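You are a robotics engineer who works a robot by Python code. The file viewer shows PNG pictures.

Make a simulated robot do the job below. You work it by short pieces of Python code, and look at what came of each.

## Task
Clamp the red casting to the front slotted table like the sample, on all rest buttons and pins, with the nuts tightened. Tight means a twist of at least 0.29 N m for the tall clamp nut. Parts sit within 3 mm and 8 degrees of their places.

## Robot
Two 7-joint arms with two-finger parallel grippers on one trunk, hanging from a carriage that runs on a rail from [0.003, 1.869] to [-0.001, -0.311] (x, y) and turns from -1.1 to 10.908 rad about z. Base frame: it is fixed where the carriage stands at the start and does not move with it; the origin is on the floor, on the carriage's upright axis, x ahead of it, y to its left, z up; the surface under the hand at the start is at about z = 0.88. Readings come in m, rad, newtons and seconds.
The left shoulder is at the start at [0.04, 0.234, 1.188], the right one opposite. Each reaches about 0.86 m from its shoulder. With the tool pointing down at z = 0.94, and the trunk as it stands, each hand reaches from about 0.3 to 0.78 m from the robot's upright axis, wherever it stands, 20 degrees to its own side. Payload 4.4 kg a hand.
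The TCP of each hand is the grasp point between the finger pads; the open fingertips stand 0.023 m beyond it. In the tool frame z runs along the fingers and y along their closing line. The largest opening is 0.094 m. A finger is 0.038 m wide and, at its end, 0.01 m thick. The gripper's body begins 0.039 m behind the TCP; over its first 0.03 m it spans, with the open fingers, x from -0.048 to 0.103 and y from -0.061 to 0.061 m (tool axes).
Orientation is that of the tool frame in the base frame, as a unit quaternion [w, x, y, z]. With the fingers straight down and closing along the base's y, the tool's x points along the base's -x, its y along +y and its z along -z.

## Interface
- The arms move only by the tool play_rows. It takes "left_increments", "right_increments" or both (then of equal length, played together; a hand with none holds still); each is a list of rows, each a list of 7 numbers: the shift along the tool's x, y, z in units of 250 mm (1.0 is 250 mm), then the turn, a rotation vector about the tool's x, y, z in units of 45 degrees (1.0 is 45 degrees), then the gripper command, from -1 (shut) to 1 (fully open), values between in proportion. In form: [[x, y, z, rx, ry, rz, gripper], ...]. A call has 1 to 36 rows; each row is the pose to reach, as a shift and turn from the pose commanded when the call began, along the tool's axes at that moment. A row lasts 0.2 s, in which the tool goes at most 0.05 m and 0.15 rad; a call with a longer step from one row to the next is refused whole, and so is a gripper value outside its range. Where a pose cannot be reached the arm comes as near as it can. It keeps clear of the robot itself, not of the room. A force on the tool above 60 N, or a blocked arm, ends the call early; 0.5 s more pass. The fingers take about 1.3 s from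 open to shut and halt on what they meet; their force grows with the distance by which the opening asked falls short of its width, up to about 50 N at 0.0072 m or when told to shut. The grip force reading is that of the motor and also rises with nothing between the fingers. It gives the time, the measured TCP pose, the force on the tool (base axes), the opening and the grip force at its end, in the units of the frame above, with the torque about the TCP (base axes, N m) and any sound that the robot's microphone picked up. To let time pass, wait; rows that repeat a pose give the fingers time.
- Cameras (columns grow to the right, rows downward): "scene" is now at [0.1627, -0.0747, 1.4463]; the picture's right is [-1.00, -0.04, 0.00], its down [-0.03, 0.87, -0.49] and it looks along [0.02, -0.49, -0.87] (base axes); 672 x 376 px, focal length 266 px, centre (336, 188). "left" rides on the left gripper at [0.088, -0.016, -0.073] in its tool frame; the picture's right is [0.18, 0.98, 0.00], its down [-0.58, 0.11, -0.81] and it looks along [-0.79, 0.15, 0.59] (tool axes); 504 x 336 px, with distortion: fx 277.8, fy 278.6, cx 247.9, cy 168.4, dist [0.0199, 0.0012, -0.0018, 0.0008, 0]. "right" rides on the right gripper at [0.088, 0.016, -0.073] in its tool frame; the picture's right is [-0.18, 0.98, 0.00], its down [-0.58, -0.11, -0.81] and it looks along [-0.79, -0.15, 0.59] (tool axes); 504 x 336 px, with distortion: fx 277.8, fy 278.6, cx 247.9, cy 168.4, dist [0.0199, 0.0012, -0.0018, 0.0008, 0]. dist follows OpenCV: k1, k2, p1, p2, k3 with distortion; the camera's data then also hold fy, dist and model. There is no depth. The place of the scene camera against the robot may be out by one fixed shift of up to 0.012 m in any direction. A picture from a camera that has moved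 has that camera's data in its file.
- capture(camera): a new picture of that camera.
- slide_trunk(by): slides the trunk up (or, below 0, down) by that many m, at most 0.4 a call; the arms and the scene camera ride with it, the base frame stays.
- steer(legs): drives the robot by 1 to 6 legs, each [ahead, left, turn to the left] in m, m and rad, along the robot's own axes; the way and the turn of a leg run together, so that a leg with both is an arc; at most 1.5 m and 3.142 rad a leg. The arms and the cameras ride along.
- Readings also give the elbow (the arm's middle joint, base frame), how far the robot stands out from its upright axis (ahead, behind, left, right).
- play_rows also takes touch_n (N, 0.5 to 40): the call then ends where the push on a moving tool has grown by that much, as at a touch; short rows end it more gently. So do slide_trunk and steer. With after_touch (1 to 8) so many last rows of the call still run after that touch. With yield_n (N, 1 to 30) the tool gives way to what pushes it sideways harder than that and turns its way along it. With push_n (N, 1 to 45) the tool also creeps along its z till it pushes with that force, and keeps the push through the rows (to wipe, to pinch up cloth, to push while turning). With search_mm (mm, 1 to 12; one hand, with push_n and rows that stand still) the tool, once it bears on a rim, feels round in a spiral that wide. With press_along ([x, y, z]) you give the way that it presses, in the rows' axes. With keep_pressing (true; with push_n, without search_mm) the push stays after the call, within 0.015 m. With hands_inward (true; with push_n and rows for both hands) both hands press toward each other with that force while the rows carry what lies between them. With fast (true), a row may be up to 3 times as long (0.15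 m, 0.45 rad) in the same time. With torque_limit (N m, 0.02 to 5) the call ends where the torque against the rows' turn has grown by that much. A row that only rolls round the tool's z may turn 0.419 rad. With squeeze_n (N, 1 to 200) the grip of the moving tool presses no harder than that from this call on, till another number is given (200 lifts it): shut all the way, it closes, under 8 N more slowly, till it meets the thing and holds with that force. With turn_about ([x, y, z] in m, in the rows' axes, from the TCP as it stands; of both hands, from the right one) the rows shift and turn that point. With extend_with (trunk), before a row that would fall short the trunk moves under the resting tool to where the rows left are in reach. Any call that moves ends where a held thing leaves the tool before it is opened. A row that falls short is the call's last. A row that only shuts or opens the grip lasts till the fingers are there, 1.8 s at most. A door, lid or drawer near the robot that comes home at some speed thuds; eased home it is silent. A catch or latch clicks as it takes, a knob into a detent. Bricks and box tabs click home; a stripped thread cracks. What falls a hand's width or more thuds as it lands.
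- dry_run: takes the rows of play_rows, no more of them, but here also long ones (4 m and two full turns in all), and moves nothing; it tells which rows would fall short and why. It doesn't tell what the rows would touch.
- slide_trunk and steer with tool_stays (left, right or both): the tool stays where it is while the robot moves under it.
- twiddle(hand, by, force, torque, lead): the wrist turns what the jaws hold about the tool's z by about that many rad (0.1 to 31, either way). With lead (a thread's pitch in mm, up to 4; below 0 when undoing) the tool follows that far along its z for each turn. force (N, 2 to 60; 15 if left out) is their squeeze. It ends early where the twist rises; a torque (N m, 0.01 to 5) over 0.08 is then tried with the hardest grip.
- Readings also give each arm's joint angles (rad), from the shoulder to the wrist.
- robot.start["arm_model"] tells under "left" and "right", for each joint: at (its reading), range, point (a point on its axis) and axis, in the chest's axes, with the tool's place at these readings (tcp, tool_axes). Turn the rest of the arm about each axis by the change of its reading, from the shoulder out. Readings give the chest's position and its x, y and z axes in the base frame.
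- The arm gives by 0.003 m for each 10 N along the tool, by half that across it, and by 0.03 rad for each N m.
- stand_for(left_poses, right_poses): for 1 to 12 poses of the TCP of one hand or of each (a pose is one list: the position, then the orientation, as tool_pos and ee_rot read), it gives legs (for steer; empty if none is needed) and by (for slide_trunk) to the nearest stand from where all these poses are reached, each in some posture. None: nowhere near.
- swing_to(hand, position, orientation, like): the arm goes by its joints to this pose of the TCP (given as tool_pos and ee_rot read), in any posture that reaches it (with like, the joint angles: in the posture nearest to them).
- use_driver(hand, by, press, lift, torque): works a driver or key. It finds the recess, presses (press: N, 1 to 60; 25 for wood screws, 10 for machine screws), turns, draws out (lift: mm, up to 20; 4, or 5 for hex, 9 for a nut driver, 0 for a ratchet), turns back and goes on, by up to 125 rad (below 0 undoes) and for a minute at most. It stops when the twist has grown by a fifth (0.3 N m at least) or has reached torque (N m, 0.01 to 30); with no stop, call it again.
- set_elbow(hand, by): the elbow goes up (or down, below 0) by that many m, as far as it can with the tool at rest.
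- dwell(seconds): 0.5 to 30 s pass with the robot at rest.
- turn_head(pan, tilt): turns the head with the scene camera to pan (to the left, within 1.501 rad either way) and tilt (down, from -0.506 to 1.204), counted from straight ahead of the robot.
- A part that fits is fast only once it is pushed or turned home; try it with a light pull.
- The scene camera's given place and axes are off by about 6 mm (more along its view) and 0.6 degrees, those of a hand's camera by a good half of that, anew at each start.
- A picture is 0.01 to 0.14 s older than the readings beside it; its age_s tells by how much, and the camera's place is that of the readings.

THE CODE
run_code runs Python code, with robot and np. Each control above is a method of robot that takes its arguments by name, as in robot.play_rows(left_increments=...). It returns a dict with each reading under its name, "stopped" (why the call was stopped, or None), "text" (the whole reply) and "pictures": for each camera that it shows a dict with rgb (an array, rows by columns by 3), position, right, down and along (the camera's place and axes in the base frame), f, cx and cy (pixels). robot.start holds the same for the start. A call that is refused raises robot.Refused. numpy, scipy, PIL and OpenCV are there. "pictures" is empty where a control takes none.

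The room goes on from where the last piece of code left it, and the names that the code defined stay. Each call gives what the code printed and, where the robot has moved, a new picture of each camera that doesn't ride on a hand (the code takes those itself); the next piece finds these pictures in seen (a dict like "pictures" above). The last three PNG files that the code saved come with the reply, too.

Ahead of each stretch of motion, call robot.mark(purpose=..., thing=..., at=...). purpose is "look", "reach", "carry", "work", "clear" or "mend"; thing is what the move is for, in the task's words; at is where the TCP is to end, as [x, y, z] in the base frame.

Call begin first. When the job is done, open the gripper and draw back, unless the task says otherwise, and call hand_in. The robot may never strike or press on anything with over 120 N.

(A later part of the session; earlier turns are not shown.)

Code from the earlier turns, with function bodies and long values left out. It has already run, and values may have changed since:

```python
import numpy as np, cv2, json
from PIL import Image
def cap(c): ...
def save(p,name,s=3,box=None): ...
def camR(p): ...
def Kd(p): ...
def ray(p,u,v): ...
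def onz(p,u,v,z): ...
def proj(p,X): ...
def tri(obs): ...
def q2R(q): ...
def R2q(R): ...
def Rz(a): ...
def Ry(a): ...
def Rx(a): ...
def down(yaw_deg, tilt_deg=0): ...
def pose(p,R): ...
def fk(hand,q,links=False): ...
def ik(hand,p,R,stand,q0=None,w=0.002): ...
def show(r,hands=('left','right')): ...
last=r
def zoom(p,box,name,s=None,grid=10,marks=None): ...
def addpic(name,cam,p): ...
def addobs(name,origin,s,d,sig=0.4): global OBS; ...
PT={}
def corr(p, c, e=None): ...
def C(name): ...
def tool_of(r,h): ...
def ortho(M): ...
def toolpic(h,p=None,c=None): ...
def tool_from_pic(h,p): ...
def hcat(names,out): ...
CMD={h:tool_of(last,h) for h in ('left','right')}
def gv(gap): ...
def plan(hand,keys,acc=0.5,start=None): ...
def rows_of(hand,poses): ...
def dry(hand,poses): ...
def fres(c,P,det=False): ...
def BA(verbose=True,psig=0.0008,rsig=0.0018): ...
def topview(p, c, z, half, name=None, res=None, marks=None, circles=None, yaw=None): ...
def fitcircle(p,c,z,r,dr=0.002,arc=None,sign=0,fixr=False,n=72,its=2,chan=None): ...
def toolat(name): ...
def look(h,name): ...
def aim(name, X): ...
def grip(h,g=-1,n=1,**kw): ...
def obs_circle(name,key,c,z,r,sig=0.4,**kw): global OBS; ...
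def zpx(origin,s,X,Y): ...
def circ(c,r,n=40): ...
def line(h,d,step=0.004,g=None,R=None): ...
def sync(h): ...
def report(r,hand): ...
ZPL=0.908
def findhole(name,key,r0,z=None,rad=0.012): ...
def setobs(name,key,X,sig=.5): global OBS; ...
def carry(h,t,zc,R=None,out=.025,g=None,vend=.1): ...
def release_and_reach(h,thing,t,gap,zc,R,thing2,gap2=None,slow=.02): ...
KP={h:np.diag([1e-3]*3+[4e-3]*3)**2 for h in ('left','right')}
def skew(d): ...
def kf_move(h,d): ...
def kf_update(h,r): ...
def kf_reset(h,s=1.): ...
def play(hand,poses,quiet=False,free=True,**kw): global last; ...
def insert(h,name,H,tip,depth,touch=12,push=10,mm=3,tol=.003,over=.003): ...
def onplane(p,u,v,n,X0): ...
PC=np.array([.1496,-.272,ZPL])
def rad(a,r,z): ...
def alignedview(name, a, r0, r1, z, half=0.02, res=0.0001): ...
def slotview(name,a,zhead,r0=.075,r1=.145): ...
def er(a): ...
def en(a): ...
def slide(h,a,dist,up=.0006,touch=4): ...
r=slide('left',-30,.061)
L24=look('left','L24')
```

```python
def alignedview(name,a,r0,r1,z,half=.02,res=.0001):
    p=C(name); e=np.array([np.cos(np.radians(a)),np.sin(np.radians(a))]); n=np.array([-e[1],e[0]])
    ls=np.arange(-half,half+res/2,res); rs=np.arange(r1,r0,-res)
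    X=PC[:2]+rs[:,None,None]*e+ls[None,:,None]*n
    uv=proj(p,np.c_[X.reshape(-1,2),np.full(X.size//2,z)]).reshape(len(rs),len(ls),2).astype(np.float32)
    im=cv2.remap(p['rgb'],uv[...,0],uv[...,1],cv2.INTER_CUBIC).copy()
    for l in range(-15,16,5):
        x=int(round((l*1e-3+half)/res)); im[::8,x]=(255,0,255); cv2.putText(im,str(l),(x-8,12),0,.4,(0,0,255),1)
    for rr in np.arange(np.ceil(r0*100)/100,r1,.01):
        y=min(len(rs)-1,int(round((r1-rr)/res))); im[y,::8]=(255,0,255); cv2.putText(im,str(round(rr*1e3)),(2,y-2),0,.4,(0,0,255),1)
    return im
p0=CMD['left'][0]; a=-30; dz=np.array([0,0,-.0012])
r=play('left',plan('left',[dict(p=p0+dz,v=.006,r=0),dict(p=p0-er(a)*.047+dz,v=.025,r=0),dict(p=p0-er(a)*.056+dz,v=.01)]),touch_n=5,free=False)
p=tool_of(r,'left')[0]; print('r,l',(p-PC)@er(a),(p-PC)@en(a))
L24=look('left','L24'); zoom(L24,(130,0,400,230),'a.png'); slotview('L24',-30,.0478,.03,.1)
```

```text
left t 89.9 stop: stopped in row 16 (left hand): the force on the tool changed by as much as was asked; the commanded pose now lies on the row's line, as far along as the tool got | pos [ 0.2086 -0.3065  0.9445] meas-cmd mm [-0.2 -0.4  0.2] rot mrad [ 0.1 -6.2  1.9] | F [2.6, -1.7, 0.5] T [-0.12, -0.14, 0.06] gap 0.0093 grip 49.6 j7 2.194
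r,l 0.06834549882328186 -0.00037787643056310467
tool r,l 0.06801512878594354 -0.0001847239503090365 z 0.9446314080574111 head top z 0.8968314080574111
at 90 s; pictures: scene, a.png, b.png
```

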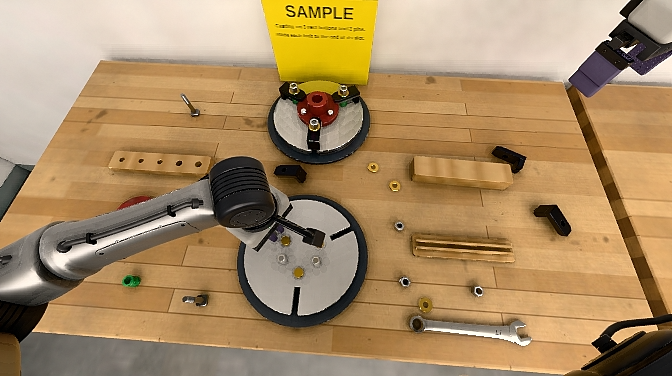

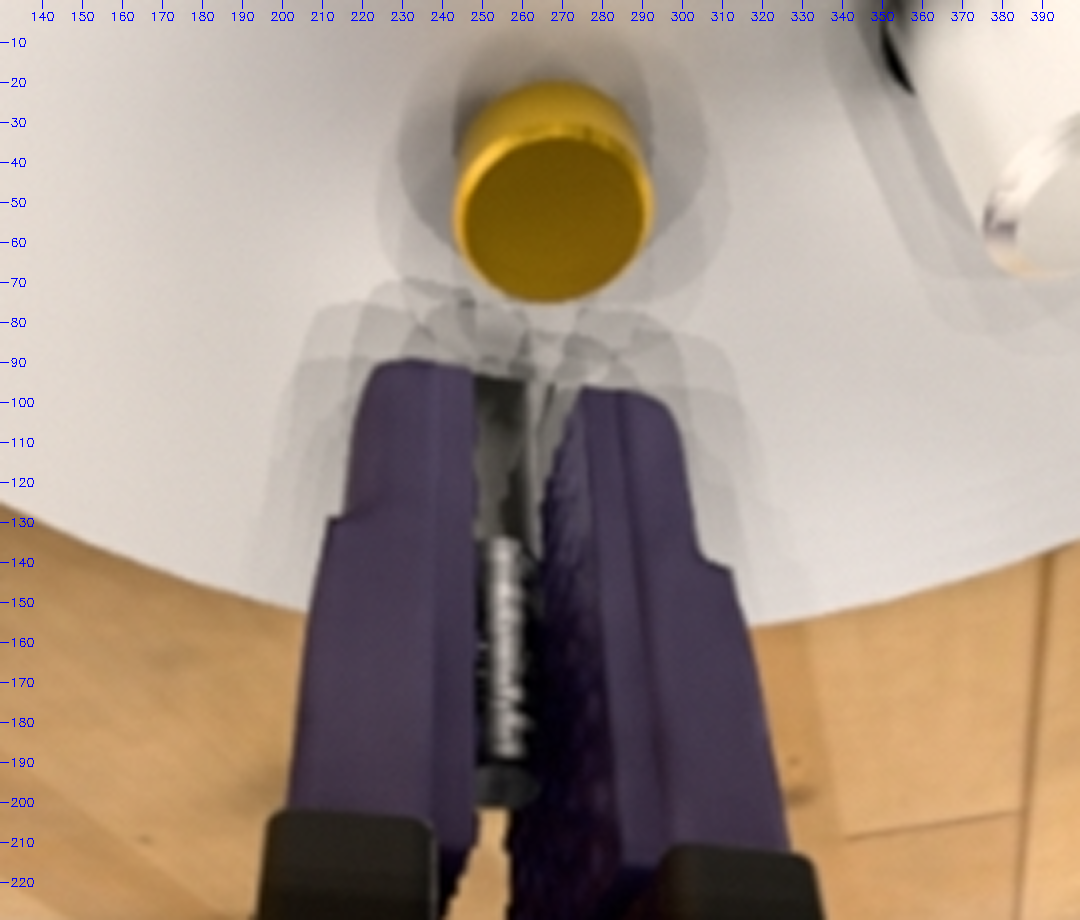

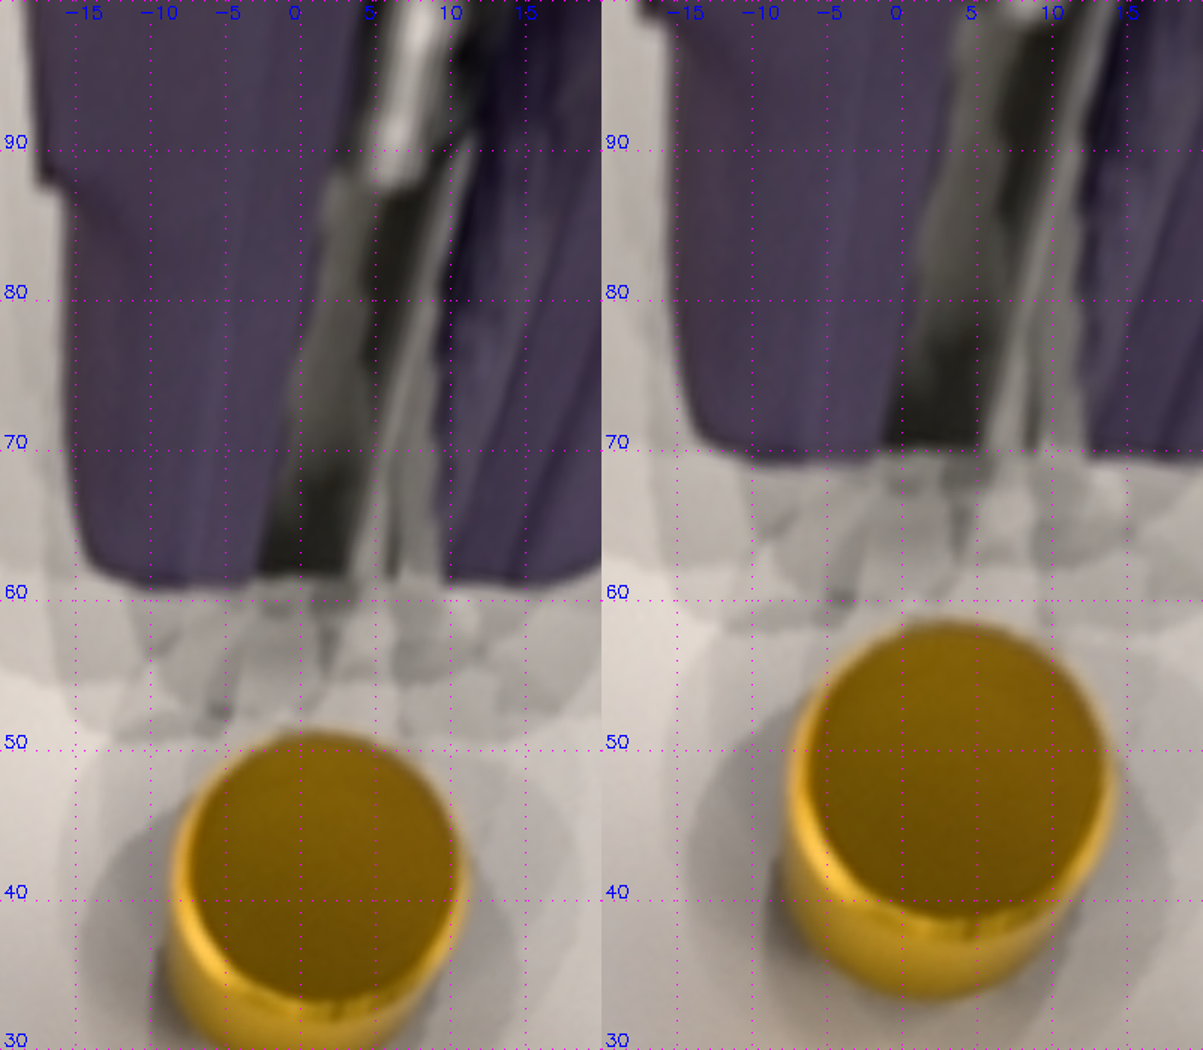

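```python
r=release_and_reach('left','T-bolt',[.329,-.1745,.935],.028,1.005,down(-81),'T-bolt',slow=.035)
L25=look('left','L25'); print(toolat('L25')[0])
zoom(L25,(130,0,400,230),'a.png')
def toolview(name,z,half=.025,out='b.png'):
    # plane z in the tool's own axes: tool -x upward, tool +y to the left (as seen from above)
    p=C(name); tp,tR=toolat(name); ex=tR[:,0].copy(); ex[2]=0; ex/=np.linalg.norm(ex); ey=np.array([ex[1],-ex[0],0])
    c=tp+tR[:,2]*(z-tp[2])/tR[2,2]; n=900; res=2*half/n; g=(np.arange(n)+.5-n/2)*res
    X=c+g[:,None,None]*ex-g[None,:,None]*ey
    uv=proj(p,X.reshape(-1,3)).reshape(n,n,2).astype(np.float32)
    im=cv2.remap(p['rgb'],uv[...,0],uv[...,1],cv2.INTER_CUBIC).copy(); st=5 if half<=.03 else 10
    for l in range(-int(half*1e3/st-.01)*st,int(half*1e3),st):
        k=int(round(l*1e-3/res+n/2-.5)); im[::8,k]=(255,0,255); im[k,::8]=(255,0,255)
        cv2.putText(im,'y%d'%-l,(k-8,12),0,.45,(0,0,255),1); cv2.putText(im,'x%d'%l,(2,k-2),0,.45,(0,0,255),1)
    if out: Image.fromarray(im).save(out)
    return im
toolview('L25',.887)
```

```text
left t 94.4 stop: None | pos [ 0.3292 -0.1737  0.9364] meas-cmd mm [0.2 0.8 1.4] rot mrad [0.  0.  1.5] | F [-0.2, -0.3, -0.1] T [0.02, 0.01, -0.01] gap 0.0285 grip 0.1 j7 1.155
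[ 0.3296 -0.1736  0.9353]
at 94 s; pictures: scene, a.png, b.png
```

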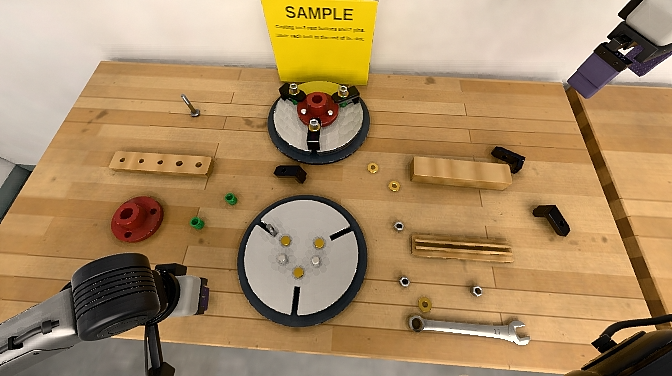

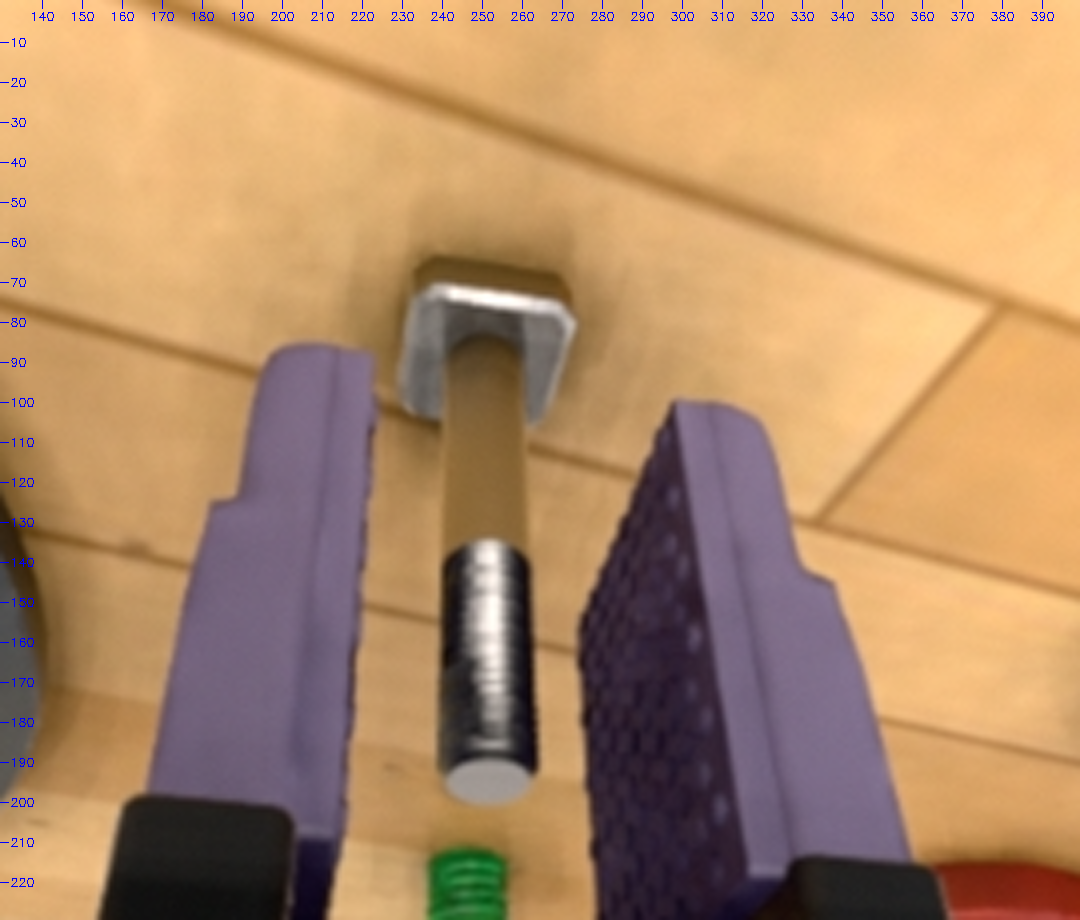

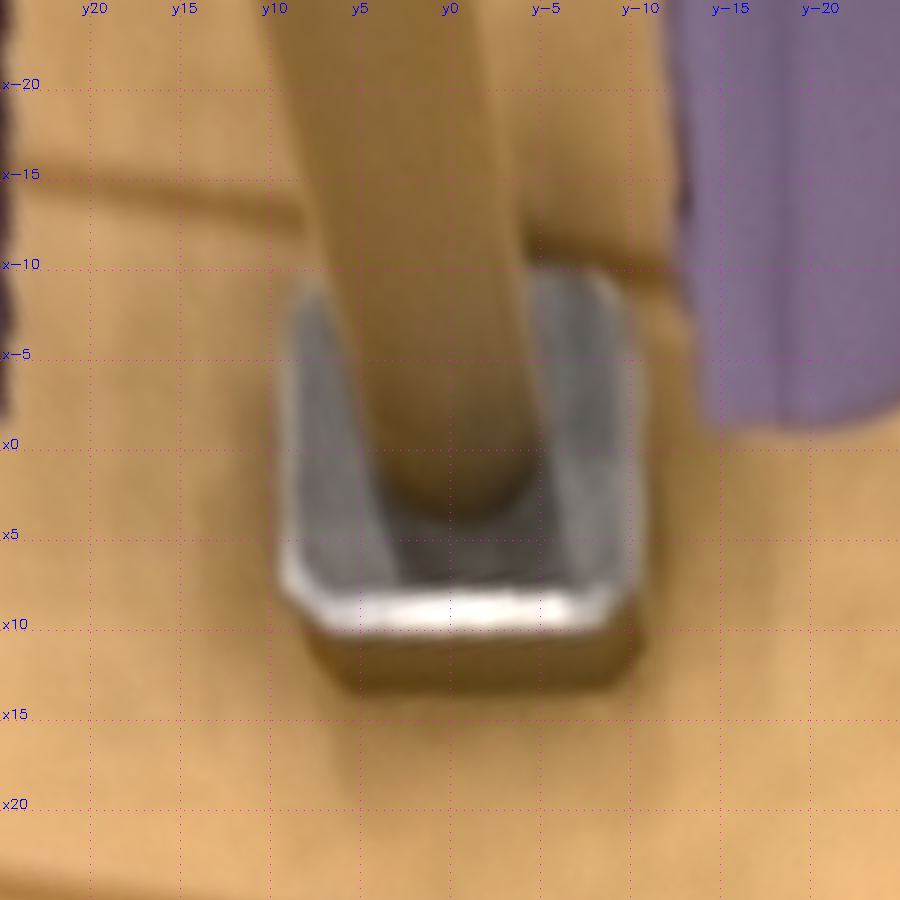

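```python
r=grip('left',free=False); assert 0.006<r['left_finger_gap']<0.012
robot.mark(purpose='carry',thing='T-bolt',at=[float(x) for x in rad(210,.068,.9455)])
p0=CMD['left'][0]; t=rad(210,.125,.951)
ps=plan('left',[dict(p=[p0[0],p0[1],1.02],v=.15,r=.045),dict(p=[t[0],t[1],1.02],R=down(-150),r=.04),dict(p=t+[0,0,.02],v=.12,r=0),dict(p=t,v=.05)])
d=dry('left',ps); assert 'every row' in d['text']
r=play('left',ps)
L26=look('left','L26'); zoom(L26,(130,0,400,230),'a.png'); slotview('L26',210,.0485)
```

```text
left t 95.3 stop: None | pos [ 0.3292 -0.1738  0.9364] meas-cmd mm [0.1 0.3 0.8] rot mrad [ 1.4 -1.2  1.3] | F [0.2, 0.2, 0.4] T [-0.04, -0.01, 0.03] gap 0.0091 grip 49.8 j7 1.155
  + left_mean force [0.04, 0.23, -0.05]
dry 17 every row is in reach
left t 99.1 stop: None | pos [ 0.0409 -0.3336  0.9509] meas-cmd mm [-0.4  0.9 -0.1] rot mrad [ 2.4 -1.4  2.2] | F [-0.1, -0.5, -1.8] T [-0.01, 0.0, 0.01] gap 0.009 grip 49.8 j7 0.335
tool r,l 0.12521834794562633 -0.001843711674058213 z 0.9522354186758184 head top z 0.9037354186758184
at 99 s; pictures: scene, a.png, b.png
```

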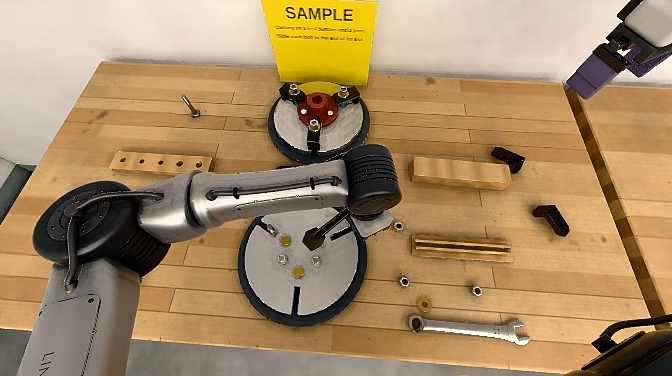

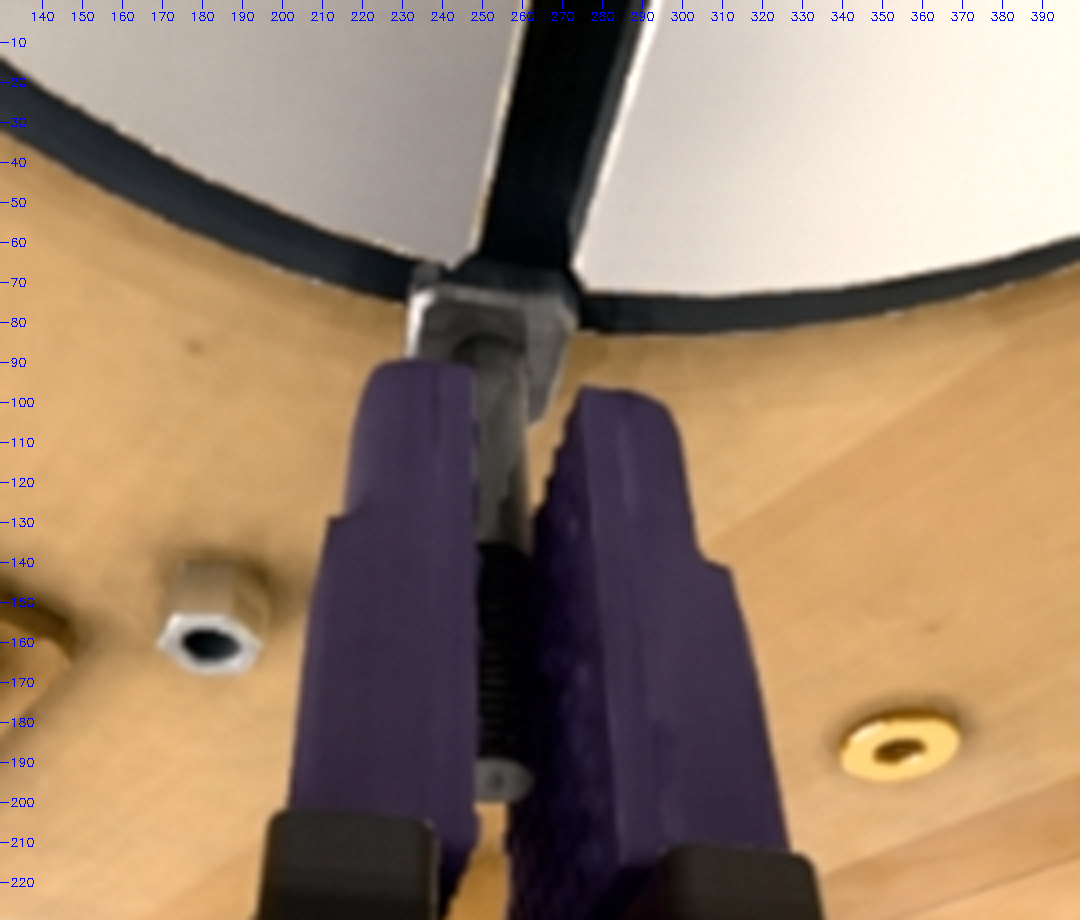

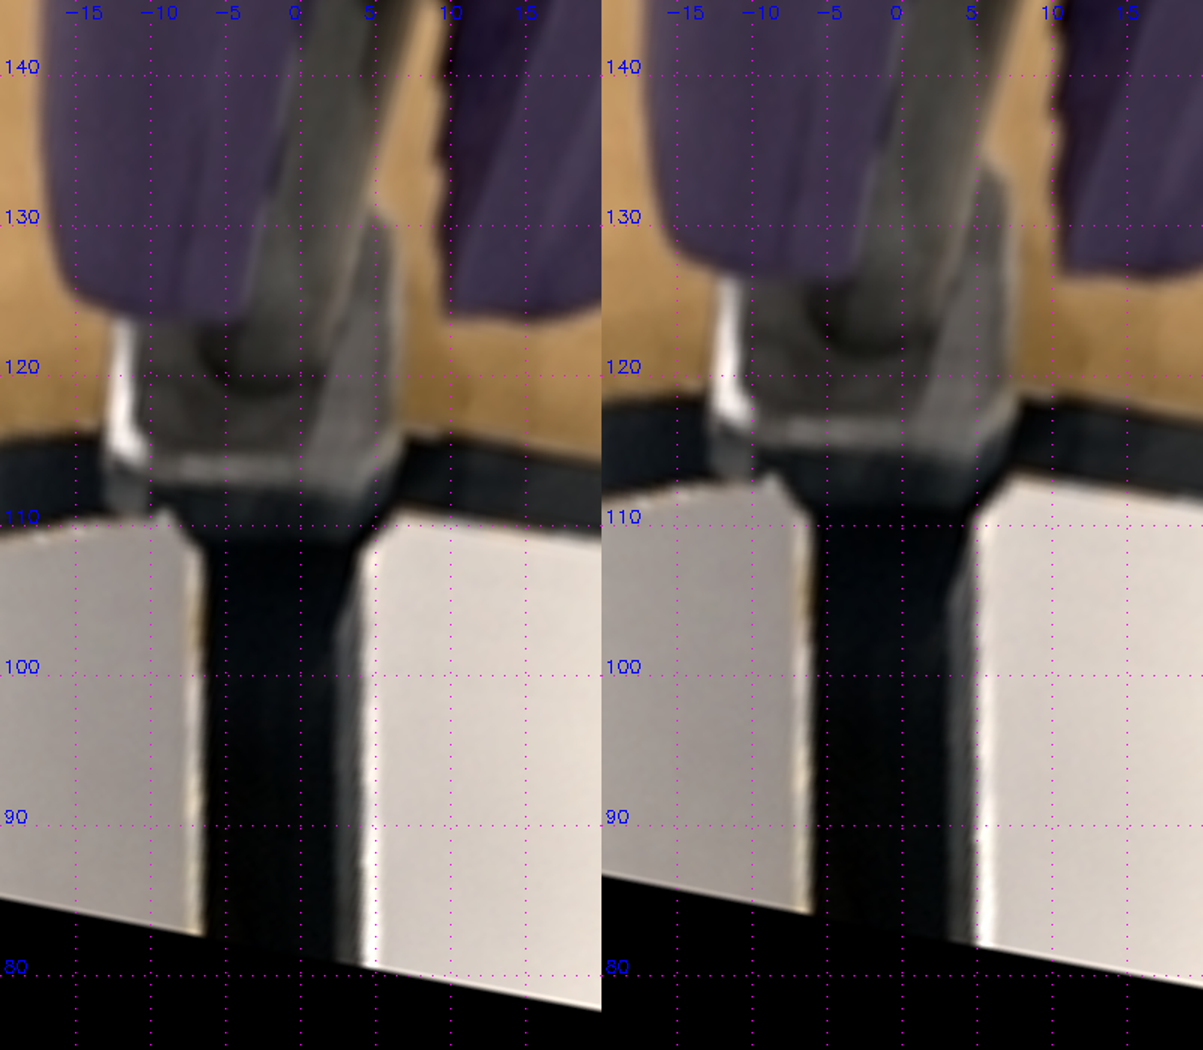

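```python
def setdown(h,a,dl):
    p0=CMD[h][0]+en(a)*dl
    return play(h,plan(h,[dict(p=p0+[0,0,-.003],v=.012,r=0),dict(p=p0+[0,0,-.012],v=.01)]),touch_n=3,free=False)
def slide(h,a,dist,up=-.0005,touch=5):
    p0=CMD[h][0]
    r=play(h,plan(h,[dict(p=p0-er(a)*.002+[0,0,up],v=.02,r=0),dict(p=p0-er(a)*(dist-.008)+[0,0,up],v=.025,r=0),dict(p=p0-er(a)*dist+[0,0,up],v=.01)]),touch_n=touch,free=False)
    p=tool_of(r,h)[0]; print('r,l',(p-PC)@er(a),(p-PC)@en(a)); return r
r=setdown('left',210,.0013)
assert r['stopped'] and abs(r['left_tool_pos'][2]-.9455)<.0025
robot.mark(purpose='work',thing='T-bolt',at=[float(x) for x in rad(210,.068,.9455)])
r=slide('left',210,.062)
L27=look('left','L27'); zoom(L27,(130,0,400,230),'a.png'); slotview('L27',210,.0485,.03,.13)
```

```text
left t 100.3 stop: stopped in row 4 (left hand): the force on the tool changed by as much as was asked; the commanded pose now lies on the row's line, as far along as the tool got | pos [ 0.0416 -0.3346  0.947 ] meas-cmd mm [-0.2  0.7 -0.1] rot mrad [ 2.2 -1.3  2.2] | F [-0.2, -0.1, -0.1] T [-0.01, -0.02, 0.0] gap 0.009 grip 49.9 j7 0.33
left t 104.3 stop: stopped in row 16 (left hand): the force on the tool changed by as much as was asked; the commanded pose now lies on the row's line, as far along as the tool got | pos [ 0.0922 -0.3053  0.9457] meas-cmd mm [-0.4  0.7 -0.9] rot mrad [2.6 5.1 2.2] | F [-3.4, -0.1, -0.2] T [-0.02, 0.19, -0.04] gap 0.009 grip 50.4 j7 0.34
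r,l 0.06635985817722678 0.0001386459460217918
tool r,l 0.06754782701552893 -0.0011458378147446244 z 0.9457536517227791 head top z 0.8972536517227792
at 104 s; pictures: scene, a.png, b.png
```

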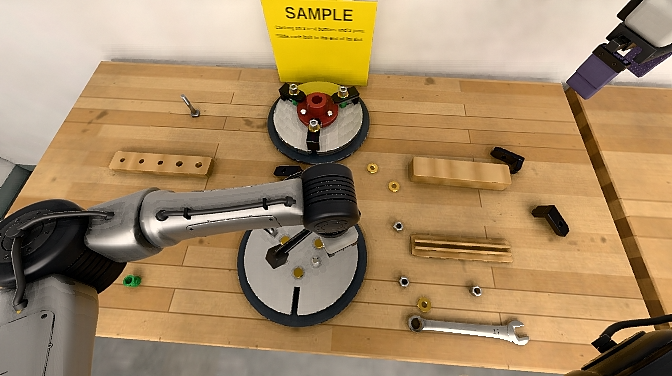

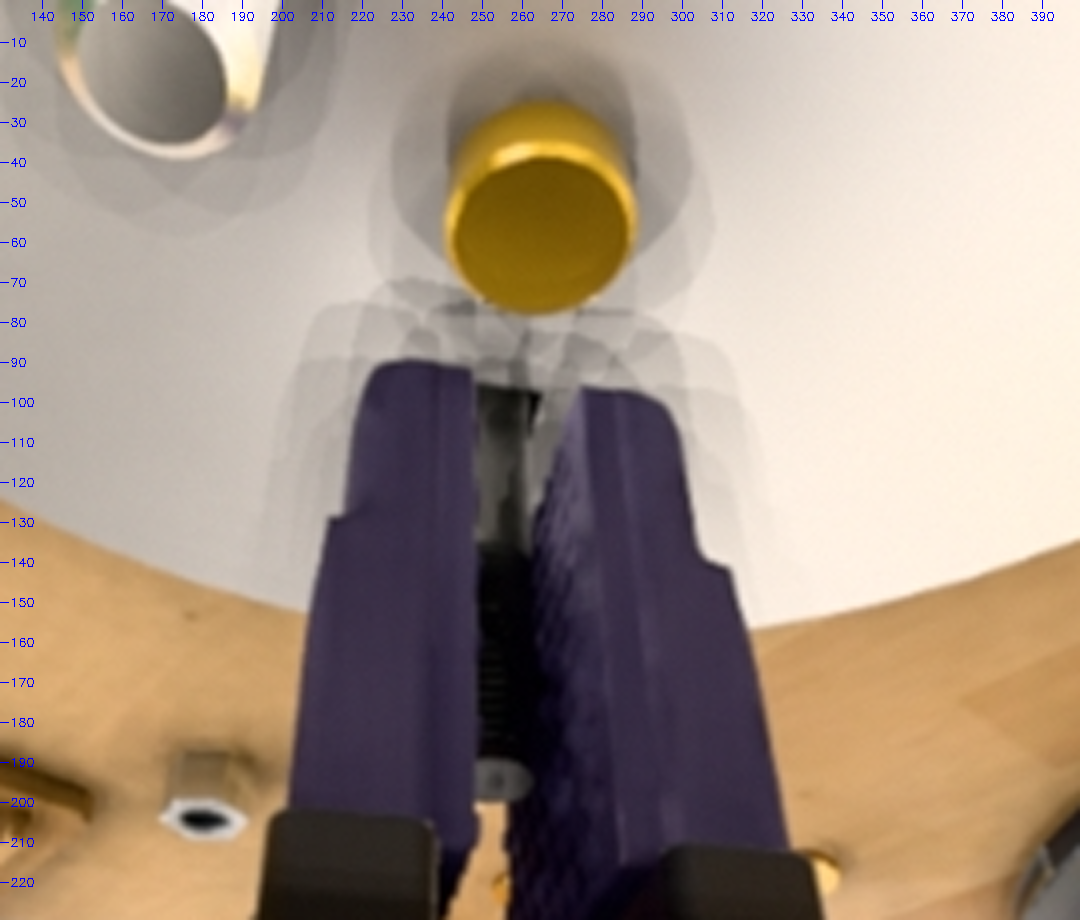

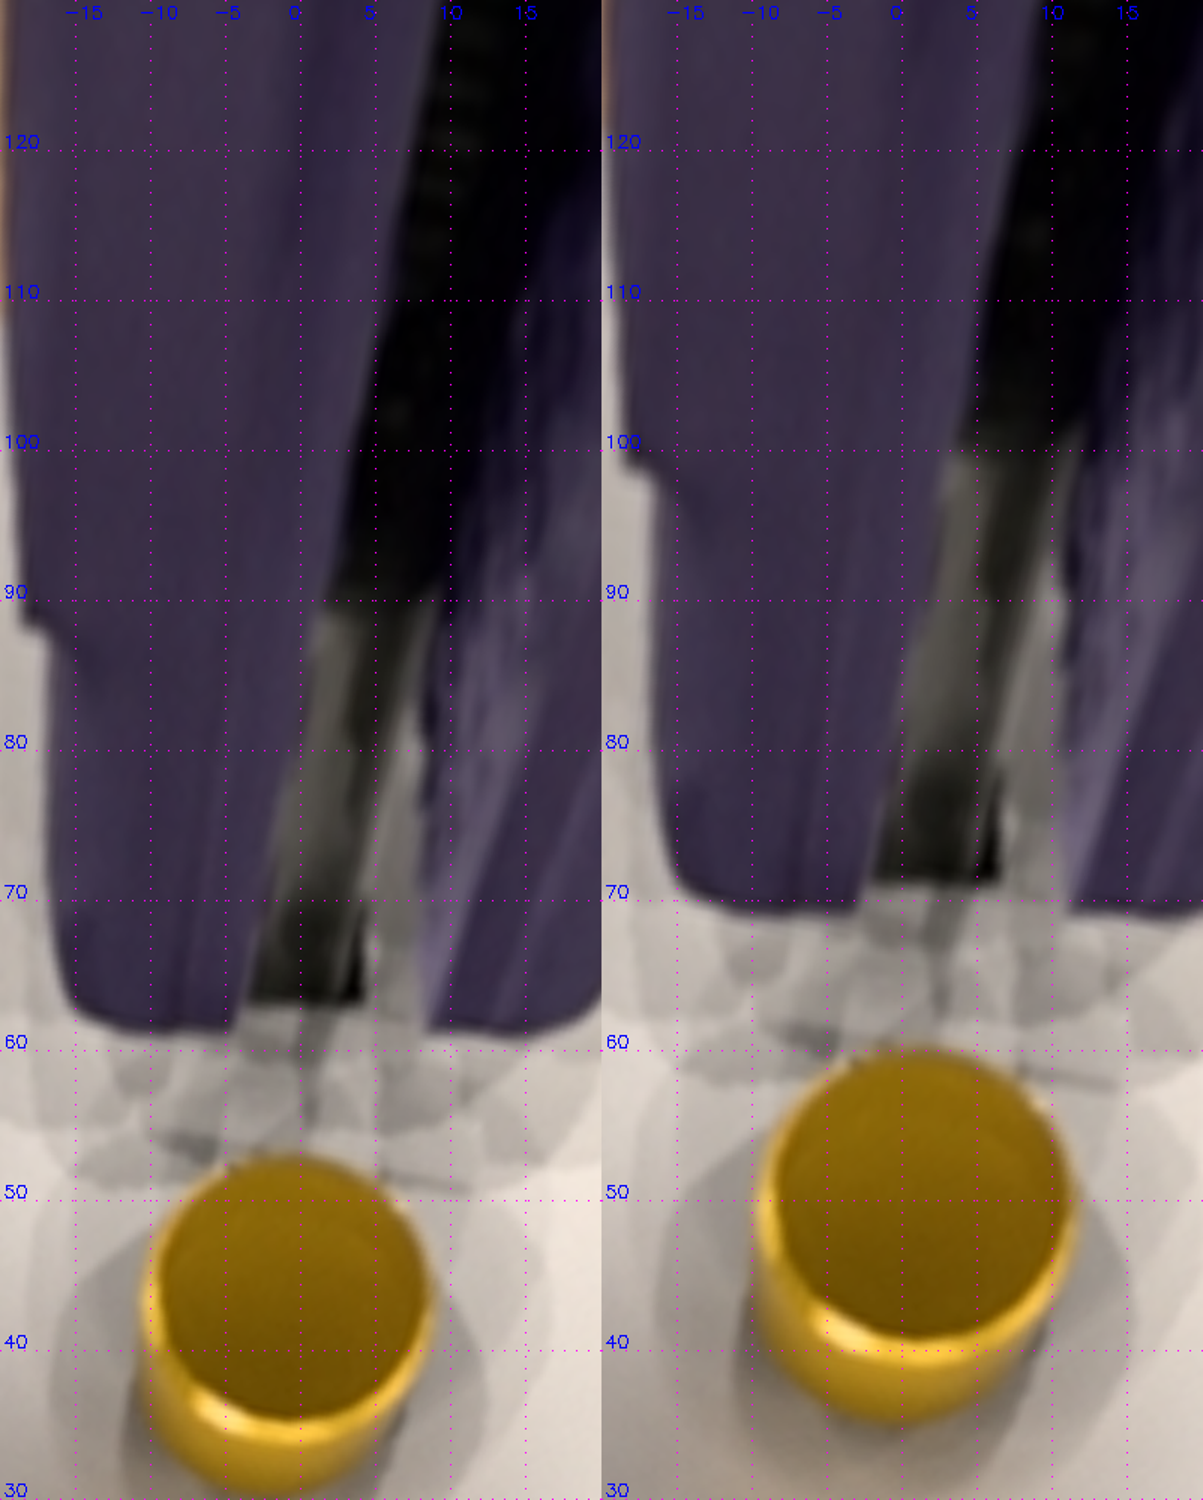

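```python
c=C('S1')
for n,(X,Y),z in [('w1',(1117,507),.884),('w2',(1180,562),.884),('w3',(1272,914),.884),('n1',(1195,681),.898),('n2',(1212,846),.898),('n3',(1428,874),.898),('sp3',(692,597),.903),('sp2',(590,670),.903),('sp1',(394,843),.903),('c1',(870,515),.9),('c2',(1520,470),.9),('c3',(1660,655),.9)]:
    PT[n]=onz(c,X/3-.5,Y/3-.5,z); print(n,PT[n])
for y0 in (-.05,-.07):
    q,e,er_,el=ik('left',[.471,-.612,.935],down(-72),(y0,-1.086,1.187)); print(y0,np.round(q,2),round(e,4))
    q,e,er_,el=ik('left',[.471,-.612,1.0],down(-72),(y0,-1.086,1.187)); print(y0,np.round(q,2),round(e,4))
for y0 in (.13,.17):
    print(y0)
    for h,n,p,yw in [('left','N',[.15,-.147,.945],-90),('left','cast',[.5075,-.322,.925],-60),('left','sp3',[.32,-.376,.91],-60),('left','c1',[.2,-.442,.91],-90),('right','c1',[.2,-.442,.91],0),('right','n3',np.r_[PT['n3'][:2],.905],-62),('right','w3',np.r_[PT['w3'][:2],.905],-62),('right','c2',np.r_[PT['c2'][:2],.91],-62),('right','c3',np.r_[PT['c3'][:2],.91],-62),('right','bL',[.2085,-.306,.97],-62),('right','bN',[.15,-.204,.97],-62),('right','bR',[.09,-.306,.97],-62)]:
        q,e,er_,el=ik(h,p,down(yw),(y0,-1.086,1.187)); print('  ',h,n,np.round(q,2),round(e,4),np.round(el,2))
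```

```text
w1 [ 0.0108 -0.4822  0.884 ]
w2 [-0.0376 -0.4376  0.884 ]
w3 [-0.0903 -0.1951  0.884 ]
n1 [-0.0432 -0.3402  0.898 ]
n2 [-0.0508 -0.2319  0.898 ]
n3 [-0.1853 -0.2243  0.898 ]
sp3 [ 0.3181 -0.3775  0.903 ]
sp2 [ 0.376  -0.3188  0.903 ]
sp1 [ 0.4677 -0.1985  0.903 ]
c1 [ 0.1999 -0.4541  0.9   ]
c2 [-0.3001 -0.5266  0.9   ]
c3 [-0.3677 -0.3799  0.9   ]
-0.05 [ 1.37  0.16 -1.33  0.6   1.29 -1.52  0.26] 0.0
-0.05 [ 1.45  0.18 -1.31  0.67  1.31 -1.63  0.29] 0.0
-0.07 [ 1.34  0.26 -1.32  0.81  1.28 -1.55  0.35] 0.0
-0.07 [ 1.43  0.28 -1.29  0.86  1.31 -1.66  0.38] 0.0
0.13
   left N [ 1.2   0.31 -1.49  2.23  1.27 -1.76  1.39] 0.0 [ 0.46 -0.06  1.06]
   left cast [ 1.25  0.57 -1.28  1.25  1.28 -1.59  0.68] 0.0 [0.53 0.   1.09]
   left sp3 [ 1.25  0.26 -1.37  1.29  1.24 -1.59  1.02] 0.0 [ 0.45 -0.08  1.08]
   left c1 [ 1.3  -0.1  -1.42  0.91  1.25 -1.54  0.51] 0.0 [ 0.33 -0.14  1.09]
   right c1 [-1.15  2.57  0.79  1.82  1.78 -0.69 -0.02] 0.1101 [-0.21 -0.37  1.3 ]
   right n3 [-0.28  1.07 -0.02  2.51  1.12 -1.8   0.83] 0.0247 [-0.49 -0.15  1.  ]
   right w3 [-1.15  2.46  0.46  2.51  1.16 -0.82  1.76] 0.027 [-0.26 -0.37  1.28]
   right c2 [-1.11  1.81  0.66  1.59  1.68 -1.11  0.18] 0.0 [-0.46 -0.28  1.21]
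   right c3 [-0.69  1.06  0.69  2.04  1.2  -1.69  0.11] 0.0 [-0.53 -0.1   1.04]
   right bL [-1.15  2.57  0.98  2.06  1.7  -0.84  1.36] 0.0898 [-0.21 -0.37  1.3 ]
   right bN [-1.15  2.57  1.01  2.32  1.59 -0.88  1.64] 0.0721 [-0.21 -0.37  1.31]
   right bR [-1.15  2.57  0.91  2.13  1.66 -0.98  1.41] 0.0153 [-0.21 -0.37  1.3 ]
0.17
   left N [ 1.21  0.28 -1.47  2.1   1.27 -1.74  1.29] 0.0 [ 0.45 -0.03  1.06]
   left cast [ 1.29  0.44 -1.3   1.03  1.28 -1.57  0.6 ] 0.0 [0.5 0.  1.1]
   left sp3 [ 1.28  0.15 -1.37  1.05  1.25 -1.56  0.91] 0.0 [ 0.42 -0.06  1.09]
   left c1 [ 1.34 -0.3  -1.41  0.46  1.27 -1.47  0.28] 0.0001 [ 0.26 -0.12  1.11]
   right c1 [-1.15  2.57  0.77  1.75  1.82 -0.68 -0.12] 0.1159 [-0.21 -0.33  1.3 ]
   right n3 [-0.25  1.07  0.01  2.51  1.07 -1.8   0.81] 0.0017 [-0.49 -0.12  1.01]
   right w3 [-1.15  2.28  0.53  2.51  1.14 -0.94  1.64] 0.0065 [-0.32 -0.32  1.27]
   right c2 [-1.15  1.93  0.62  1.41  1.83 -1.06  0.06] 0.0 [-0.42 -0.27  1.22]
   right c3 [-0.61  1.18  0.58  1.91  1.25 -1.62  0.1 ] 0.0 [-0.52 -0.09  1.07]
   right bL [-1.15  2.57  0.96  1.98  1.73 -0.84  1.27] 0.0868 [-0.21 -0.33  1.3 ]
   right bN [-1.15  2.57  0.99  2.23  1.63 -0.9   1.55] 0.062 [-0.21 -0.33  1.3 ]
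   right bR [-1.15  2.57  0.88  2.02  1.72 -0.99  1.28] 0.0117 [-0.21 -0.33  1.3 ]
at 104 s; pictures: none, as the robot has not moved
```

```python
STAND=np.array(last['robot x, y, heading'])
def drive(dy):
    global last,STAND
    h=STAND[2]; r=robot.steer(legs=[[float(dy*np.sin(h)),float(dy*np.cos(h)),0.0]]); last=r
    new=np.array(r['robot x, y, heading']); print('stand',new,r['stopped'],r['time'])
    Rd=Rz(new[2]-STAND[2])
    for hd in CMD:
        p,R=CMD[hd]; CMD[hd]=(Rd@(p-np.r_[STAND[:2],0])+np.r_[new[:2],0],Rd@R); KP[hd]+=np.diag([1e-3,1e-3,3e-4,1e-3,1e-3,3e-3])**2
        report(r,hd); kf_update(hd,r)
    STAND=new; return r
p0=CMD['left'][0]
robot.mark(purpose='clear',thing='T-bolt',at=[float(p0[0]),float(p0[1]),1.01])
grip('left',gv(.028),quiet=True)
robot.mark(purpose='reach',thing='T-bolt',at=[.471,-.612,.935])
ps=plan('left',[dict(p=[p0[0],p0[1],1.015],v=.15,r=.03),dict(p=[.471,-.522,1.0],R=down(-72))])
d=dry('left',ps); assert 'every row' in d['text']
r=play('left',ps)
r=drive(-.09)
L28=look('left','L28'); print(toolat('L28')[0])
zoom(L28,(130,0,400,230),'a.png',marks=proj(C('L28'),np.r_[circ([.471,-.612,.887],.005),circ([.471,-.612,.949],.005)]))
```

```text
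dry 14 every row is in reach
left t 108.6 stop: None | pos [ 0.4717 -0.5218  0.9986] meas-cmd mm [ 0.7  0.2 -1.4] rot mrad [2.8 0.4 4. ] | F [0.1, -0.3, -0.3] T [-0.02, -0.03, -0.01] gap 0.0278 grip 0.0 j7 0.349
stand [-0.0007 -0.0583 -1.086 ] None 110.3
left t 110.3 stop: None | pos [ 0.4706 -0.6117  0.9981] meas-cmd mm [-1.1 -2.2 -1.2] rot mrad [ 2.3  0.1 -0.8] | F [0.8, -0.9, 0.7] T [-0.01, 0.02, 0.01] gap 0.0278 grip 0.0 j7 0.347
right t 110.3 stop: None | pos [-0.2986 -0.5993  1.1624] meas-cmd mm [ 0.7 -0.7  0.4] rot mrad [0. 0. 1.] | F [-0.1, -0.2, 0.0] T [0.02, 0.0, 0.01] gap 0.0938 grip 0.0 j7 0.428
[ 0.4703 -0.6113  0.9979]
at 110 s; pictures: scene, a.png
```

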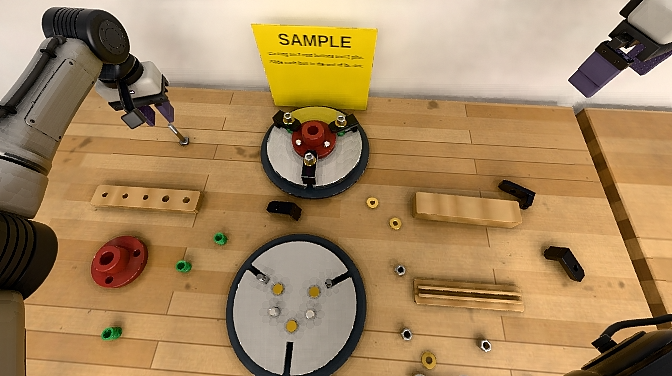

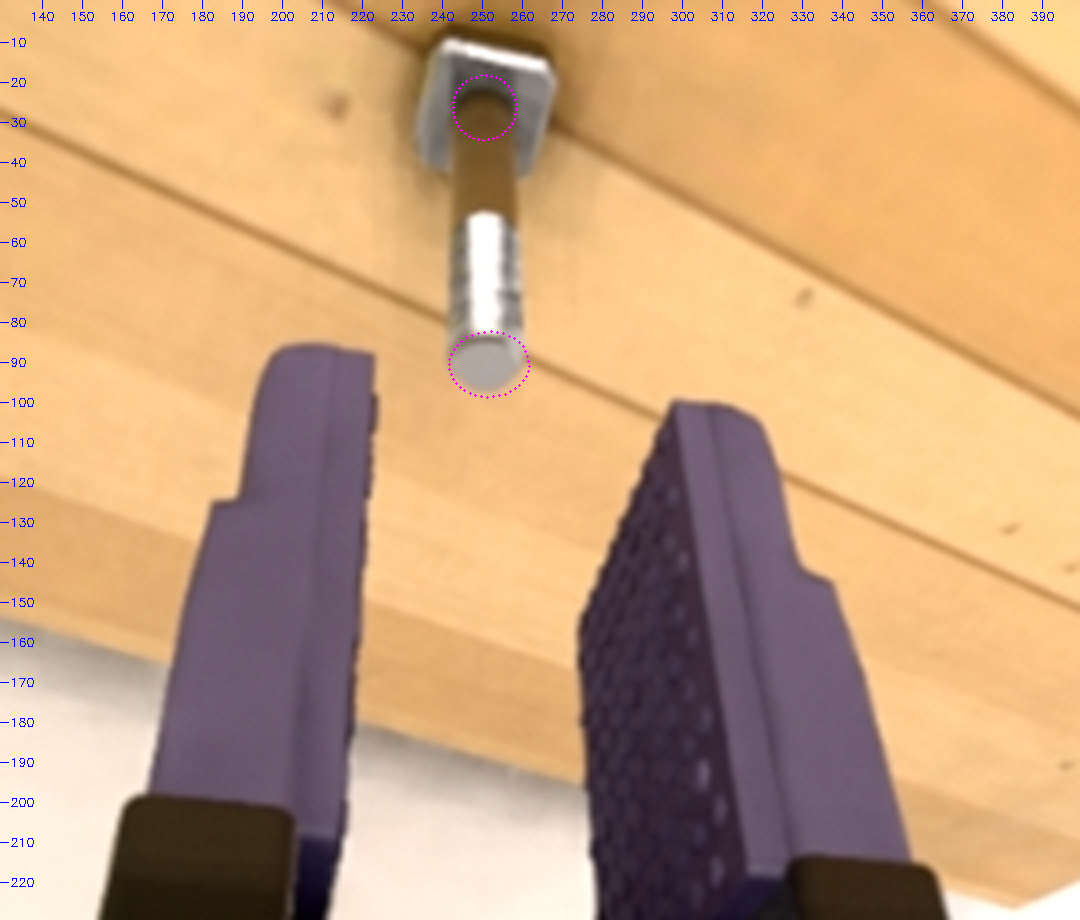

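```python
S4=cap('scene'); addpic('S4','scene',S4)
zoom(S4,(235,10,395,90),'c.png',grid=0)
r=play('left',plan('left',[dict(p=aim('L28',[.4706,-.6122,.935]),v=.07)]))
L29=look('left','L29'); print(toolat('L29')[0]); toolview('L29',.887)
r=grip('left',free=False); assert 0.006<r['left_finger_gap']<0.012
robot.mark(purpose='carry',thing='T-bolt',at=[float(x) for x in rad(90,.068,.9455)])
p0=CMD['left'][0]
r=play('left',plan('left',[dict(p=[p0[0],p0[1],1.0],v=.15,r=.04),dict(p=[p0[0]-.06,p0[1]+.05,1.02])]))
r=drive(.228)
S5=cap('scene'); addpic('S5','scene',S5)
```

```text
left t 112.1 stop: None | pos [ 0.4677 -0.6112  0.9347] meas-cmd mm [-3.6  0.5 -1.2] rot mrad [ 1.9  0.  -0.3] | F [-0.8, -0.6, 0.8] T [0.02, 0.02, 0.03] gap 0.0278 grip 0.0 j7 0.325
[ 0.4684 -0.6114  0.9342]
left t 113.1 stop: None | pos [ 0.4677 -0.6111  0.9346] meas-cmd mm [-2.3  0.4 -1. ] rot mrad [ 1.5 -0.3 -0.2] | F [0.1, 0.7, 0.3] T [-0.02, 0.01, 0.02] gap 0.009 grip 50.1 j7 0.325
  + left_mean force [-0.16, -0.17, -0.23]
left t 114.9 stop: None | pos [ 0.4102 -0.561   1.0192] meas-cmd mm [ 0.2  0.5 -0.8] rot mrad [ 1.5 -0.3 -0.2] | F [0.3, 0.6, 0.1] T [0.0, 0.03, 0.02] gap 0.009 grip 50.1 j7 0.668
stand [ 0.      0.1664 -1.086 ] None 117.1
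left t 117.1 stop: None | pos [ 0.4125 -0.3368  1.0215] meas-cmd mm [ 1.8 -0.1  1.7] rot mrad [ 1.4 -0.2 -0.1] | F [0.7, 0.3, -0.4] T [-0.01, 0.0, 0.0] gap 0.009 grip 50.3 j7 0.667
right t 117.1 stop: None | pos [-0.3001 -0.3749  1.1623] meas-cmd mm [-2.  -0.5  0.1] rot mrad [-1.7  1.   0.3] | F [-0.5, 0.1, -0.5] T [0.01, 0.02, -0.01] gap 0.0938 grip 0.0 j7 0.428
at 117 s; pictures: scene, c.png, b.png
```

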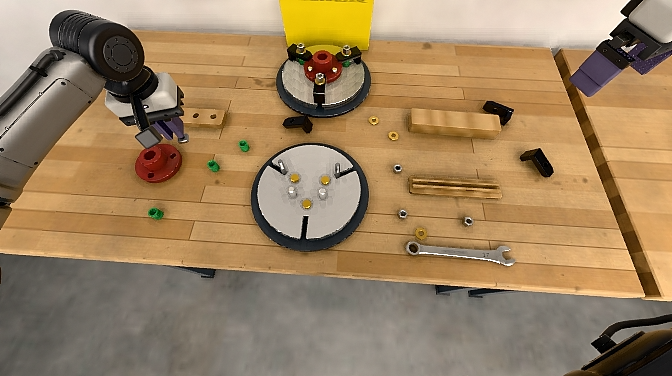

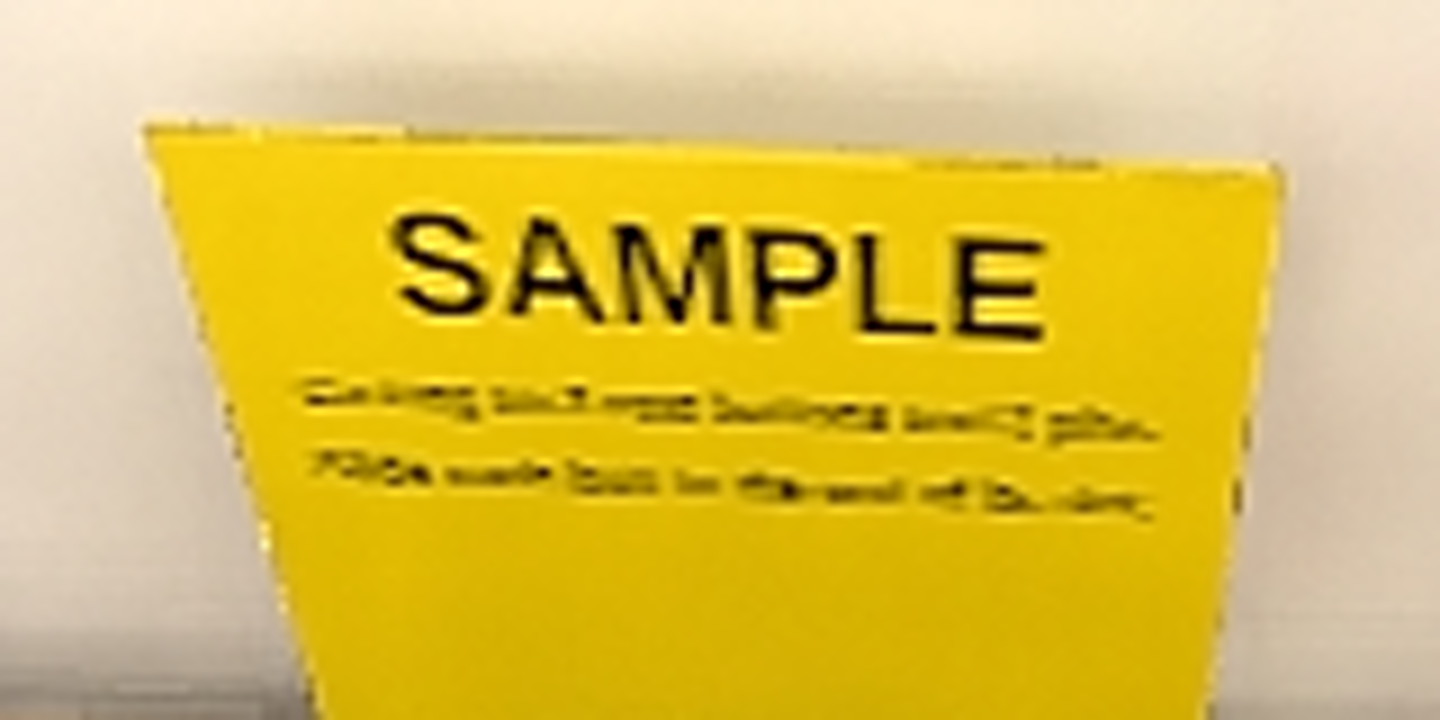

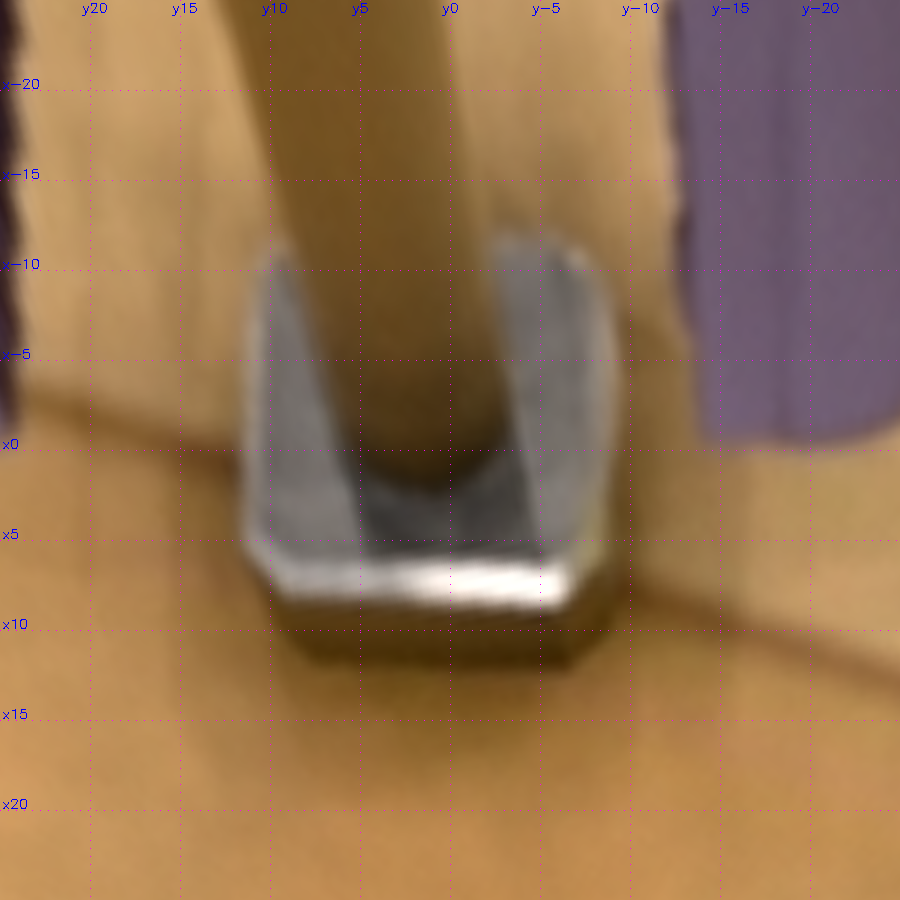

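```python
t=rad(90,.128,.9505)
ps=plan('left',[dict(p=[t[0],t[1],1.0],R=down(-88.3),r=.035),dict(p=t+[0,0,.018],v=.12,r=0),dict(p=t,v=.05)])
d=dry('left',ps); assert 'every row' in d['text']
r=play('left',ps)
L30=look('left','L30'); zoom(L30,(130,0,400,230),'a.png'); slotview('L30',90,.0475)
```

```text
dry 13 every row is in reach
left t 119.9 stop: None | pos [ 0.1504 -0.1437  0.9508] meas-cmd mm [0.8 0.3 0.3] rot mrad [ 2.9 -2.8  4.3] | F [0.8, 0.6, -0.2] T [0.03, 0.01, 0.01] gap 0.009 grip 49.7 j7 1.374
tool r,l 0.1278657565573566 -0.00035252134681353683 z 0.9496632874949585 head top z 0.9021632874949586
at 120 s; pictures: scene, a.png, b.png
```

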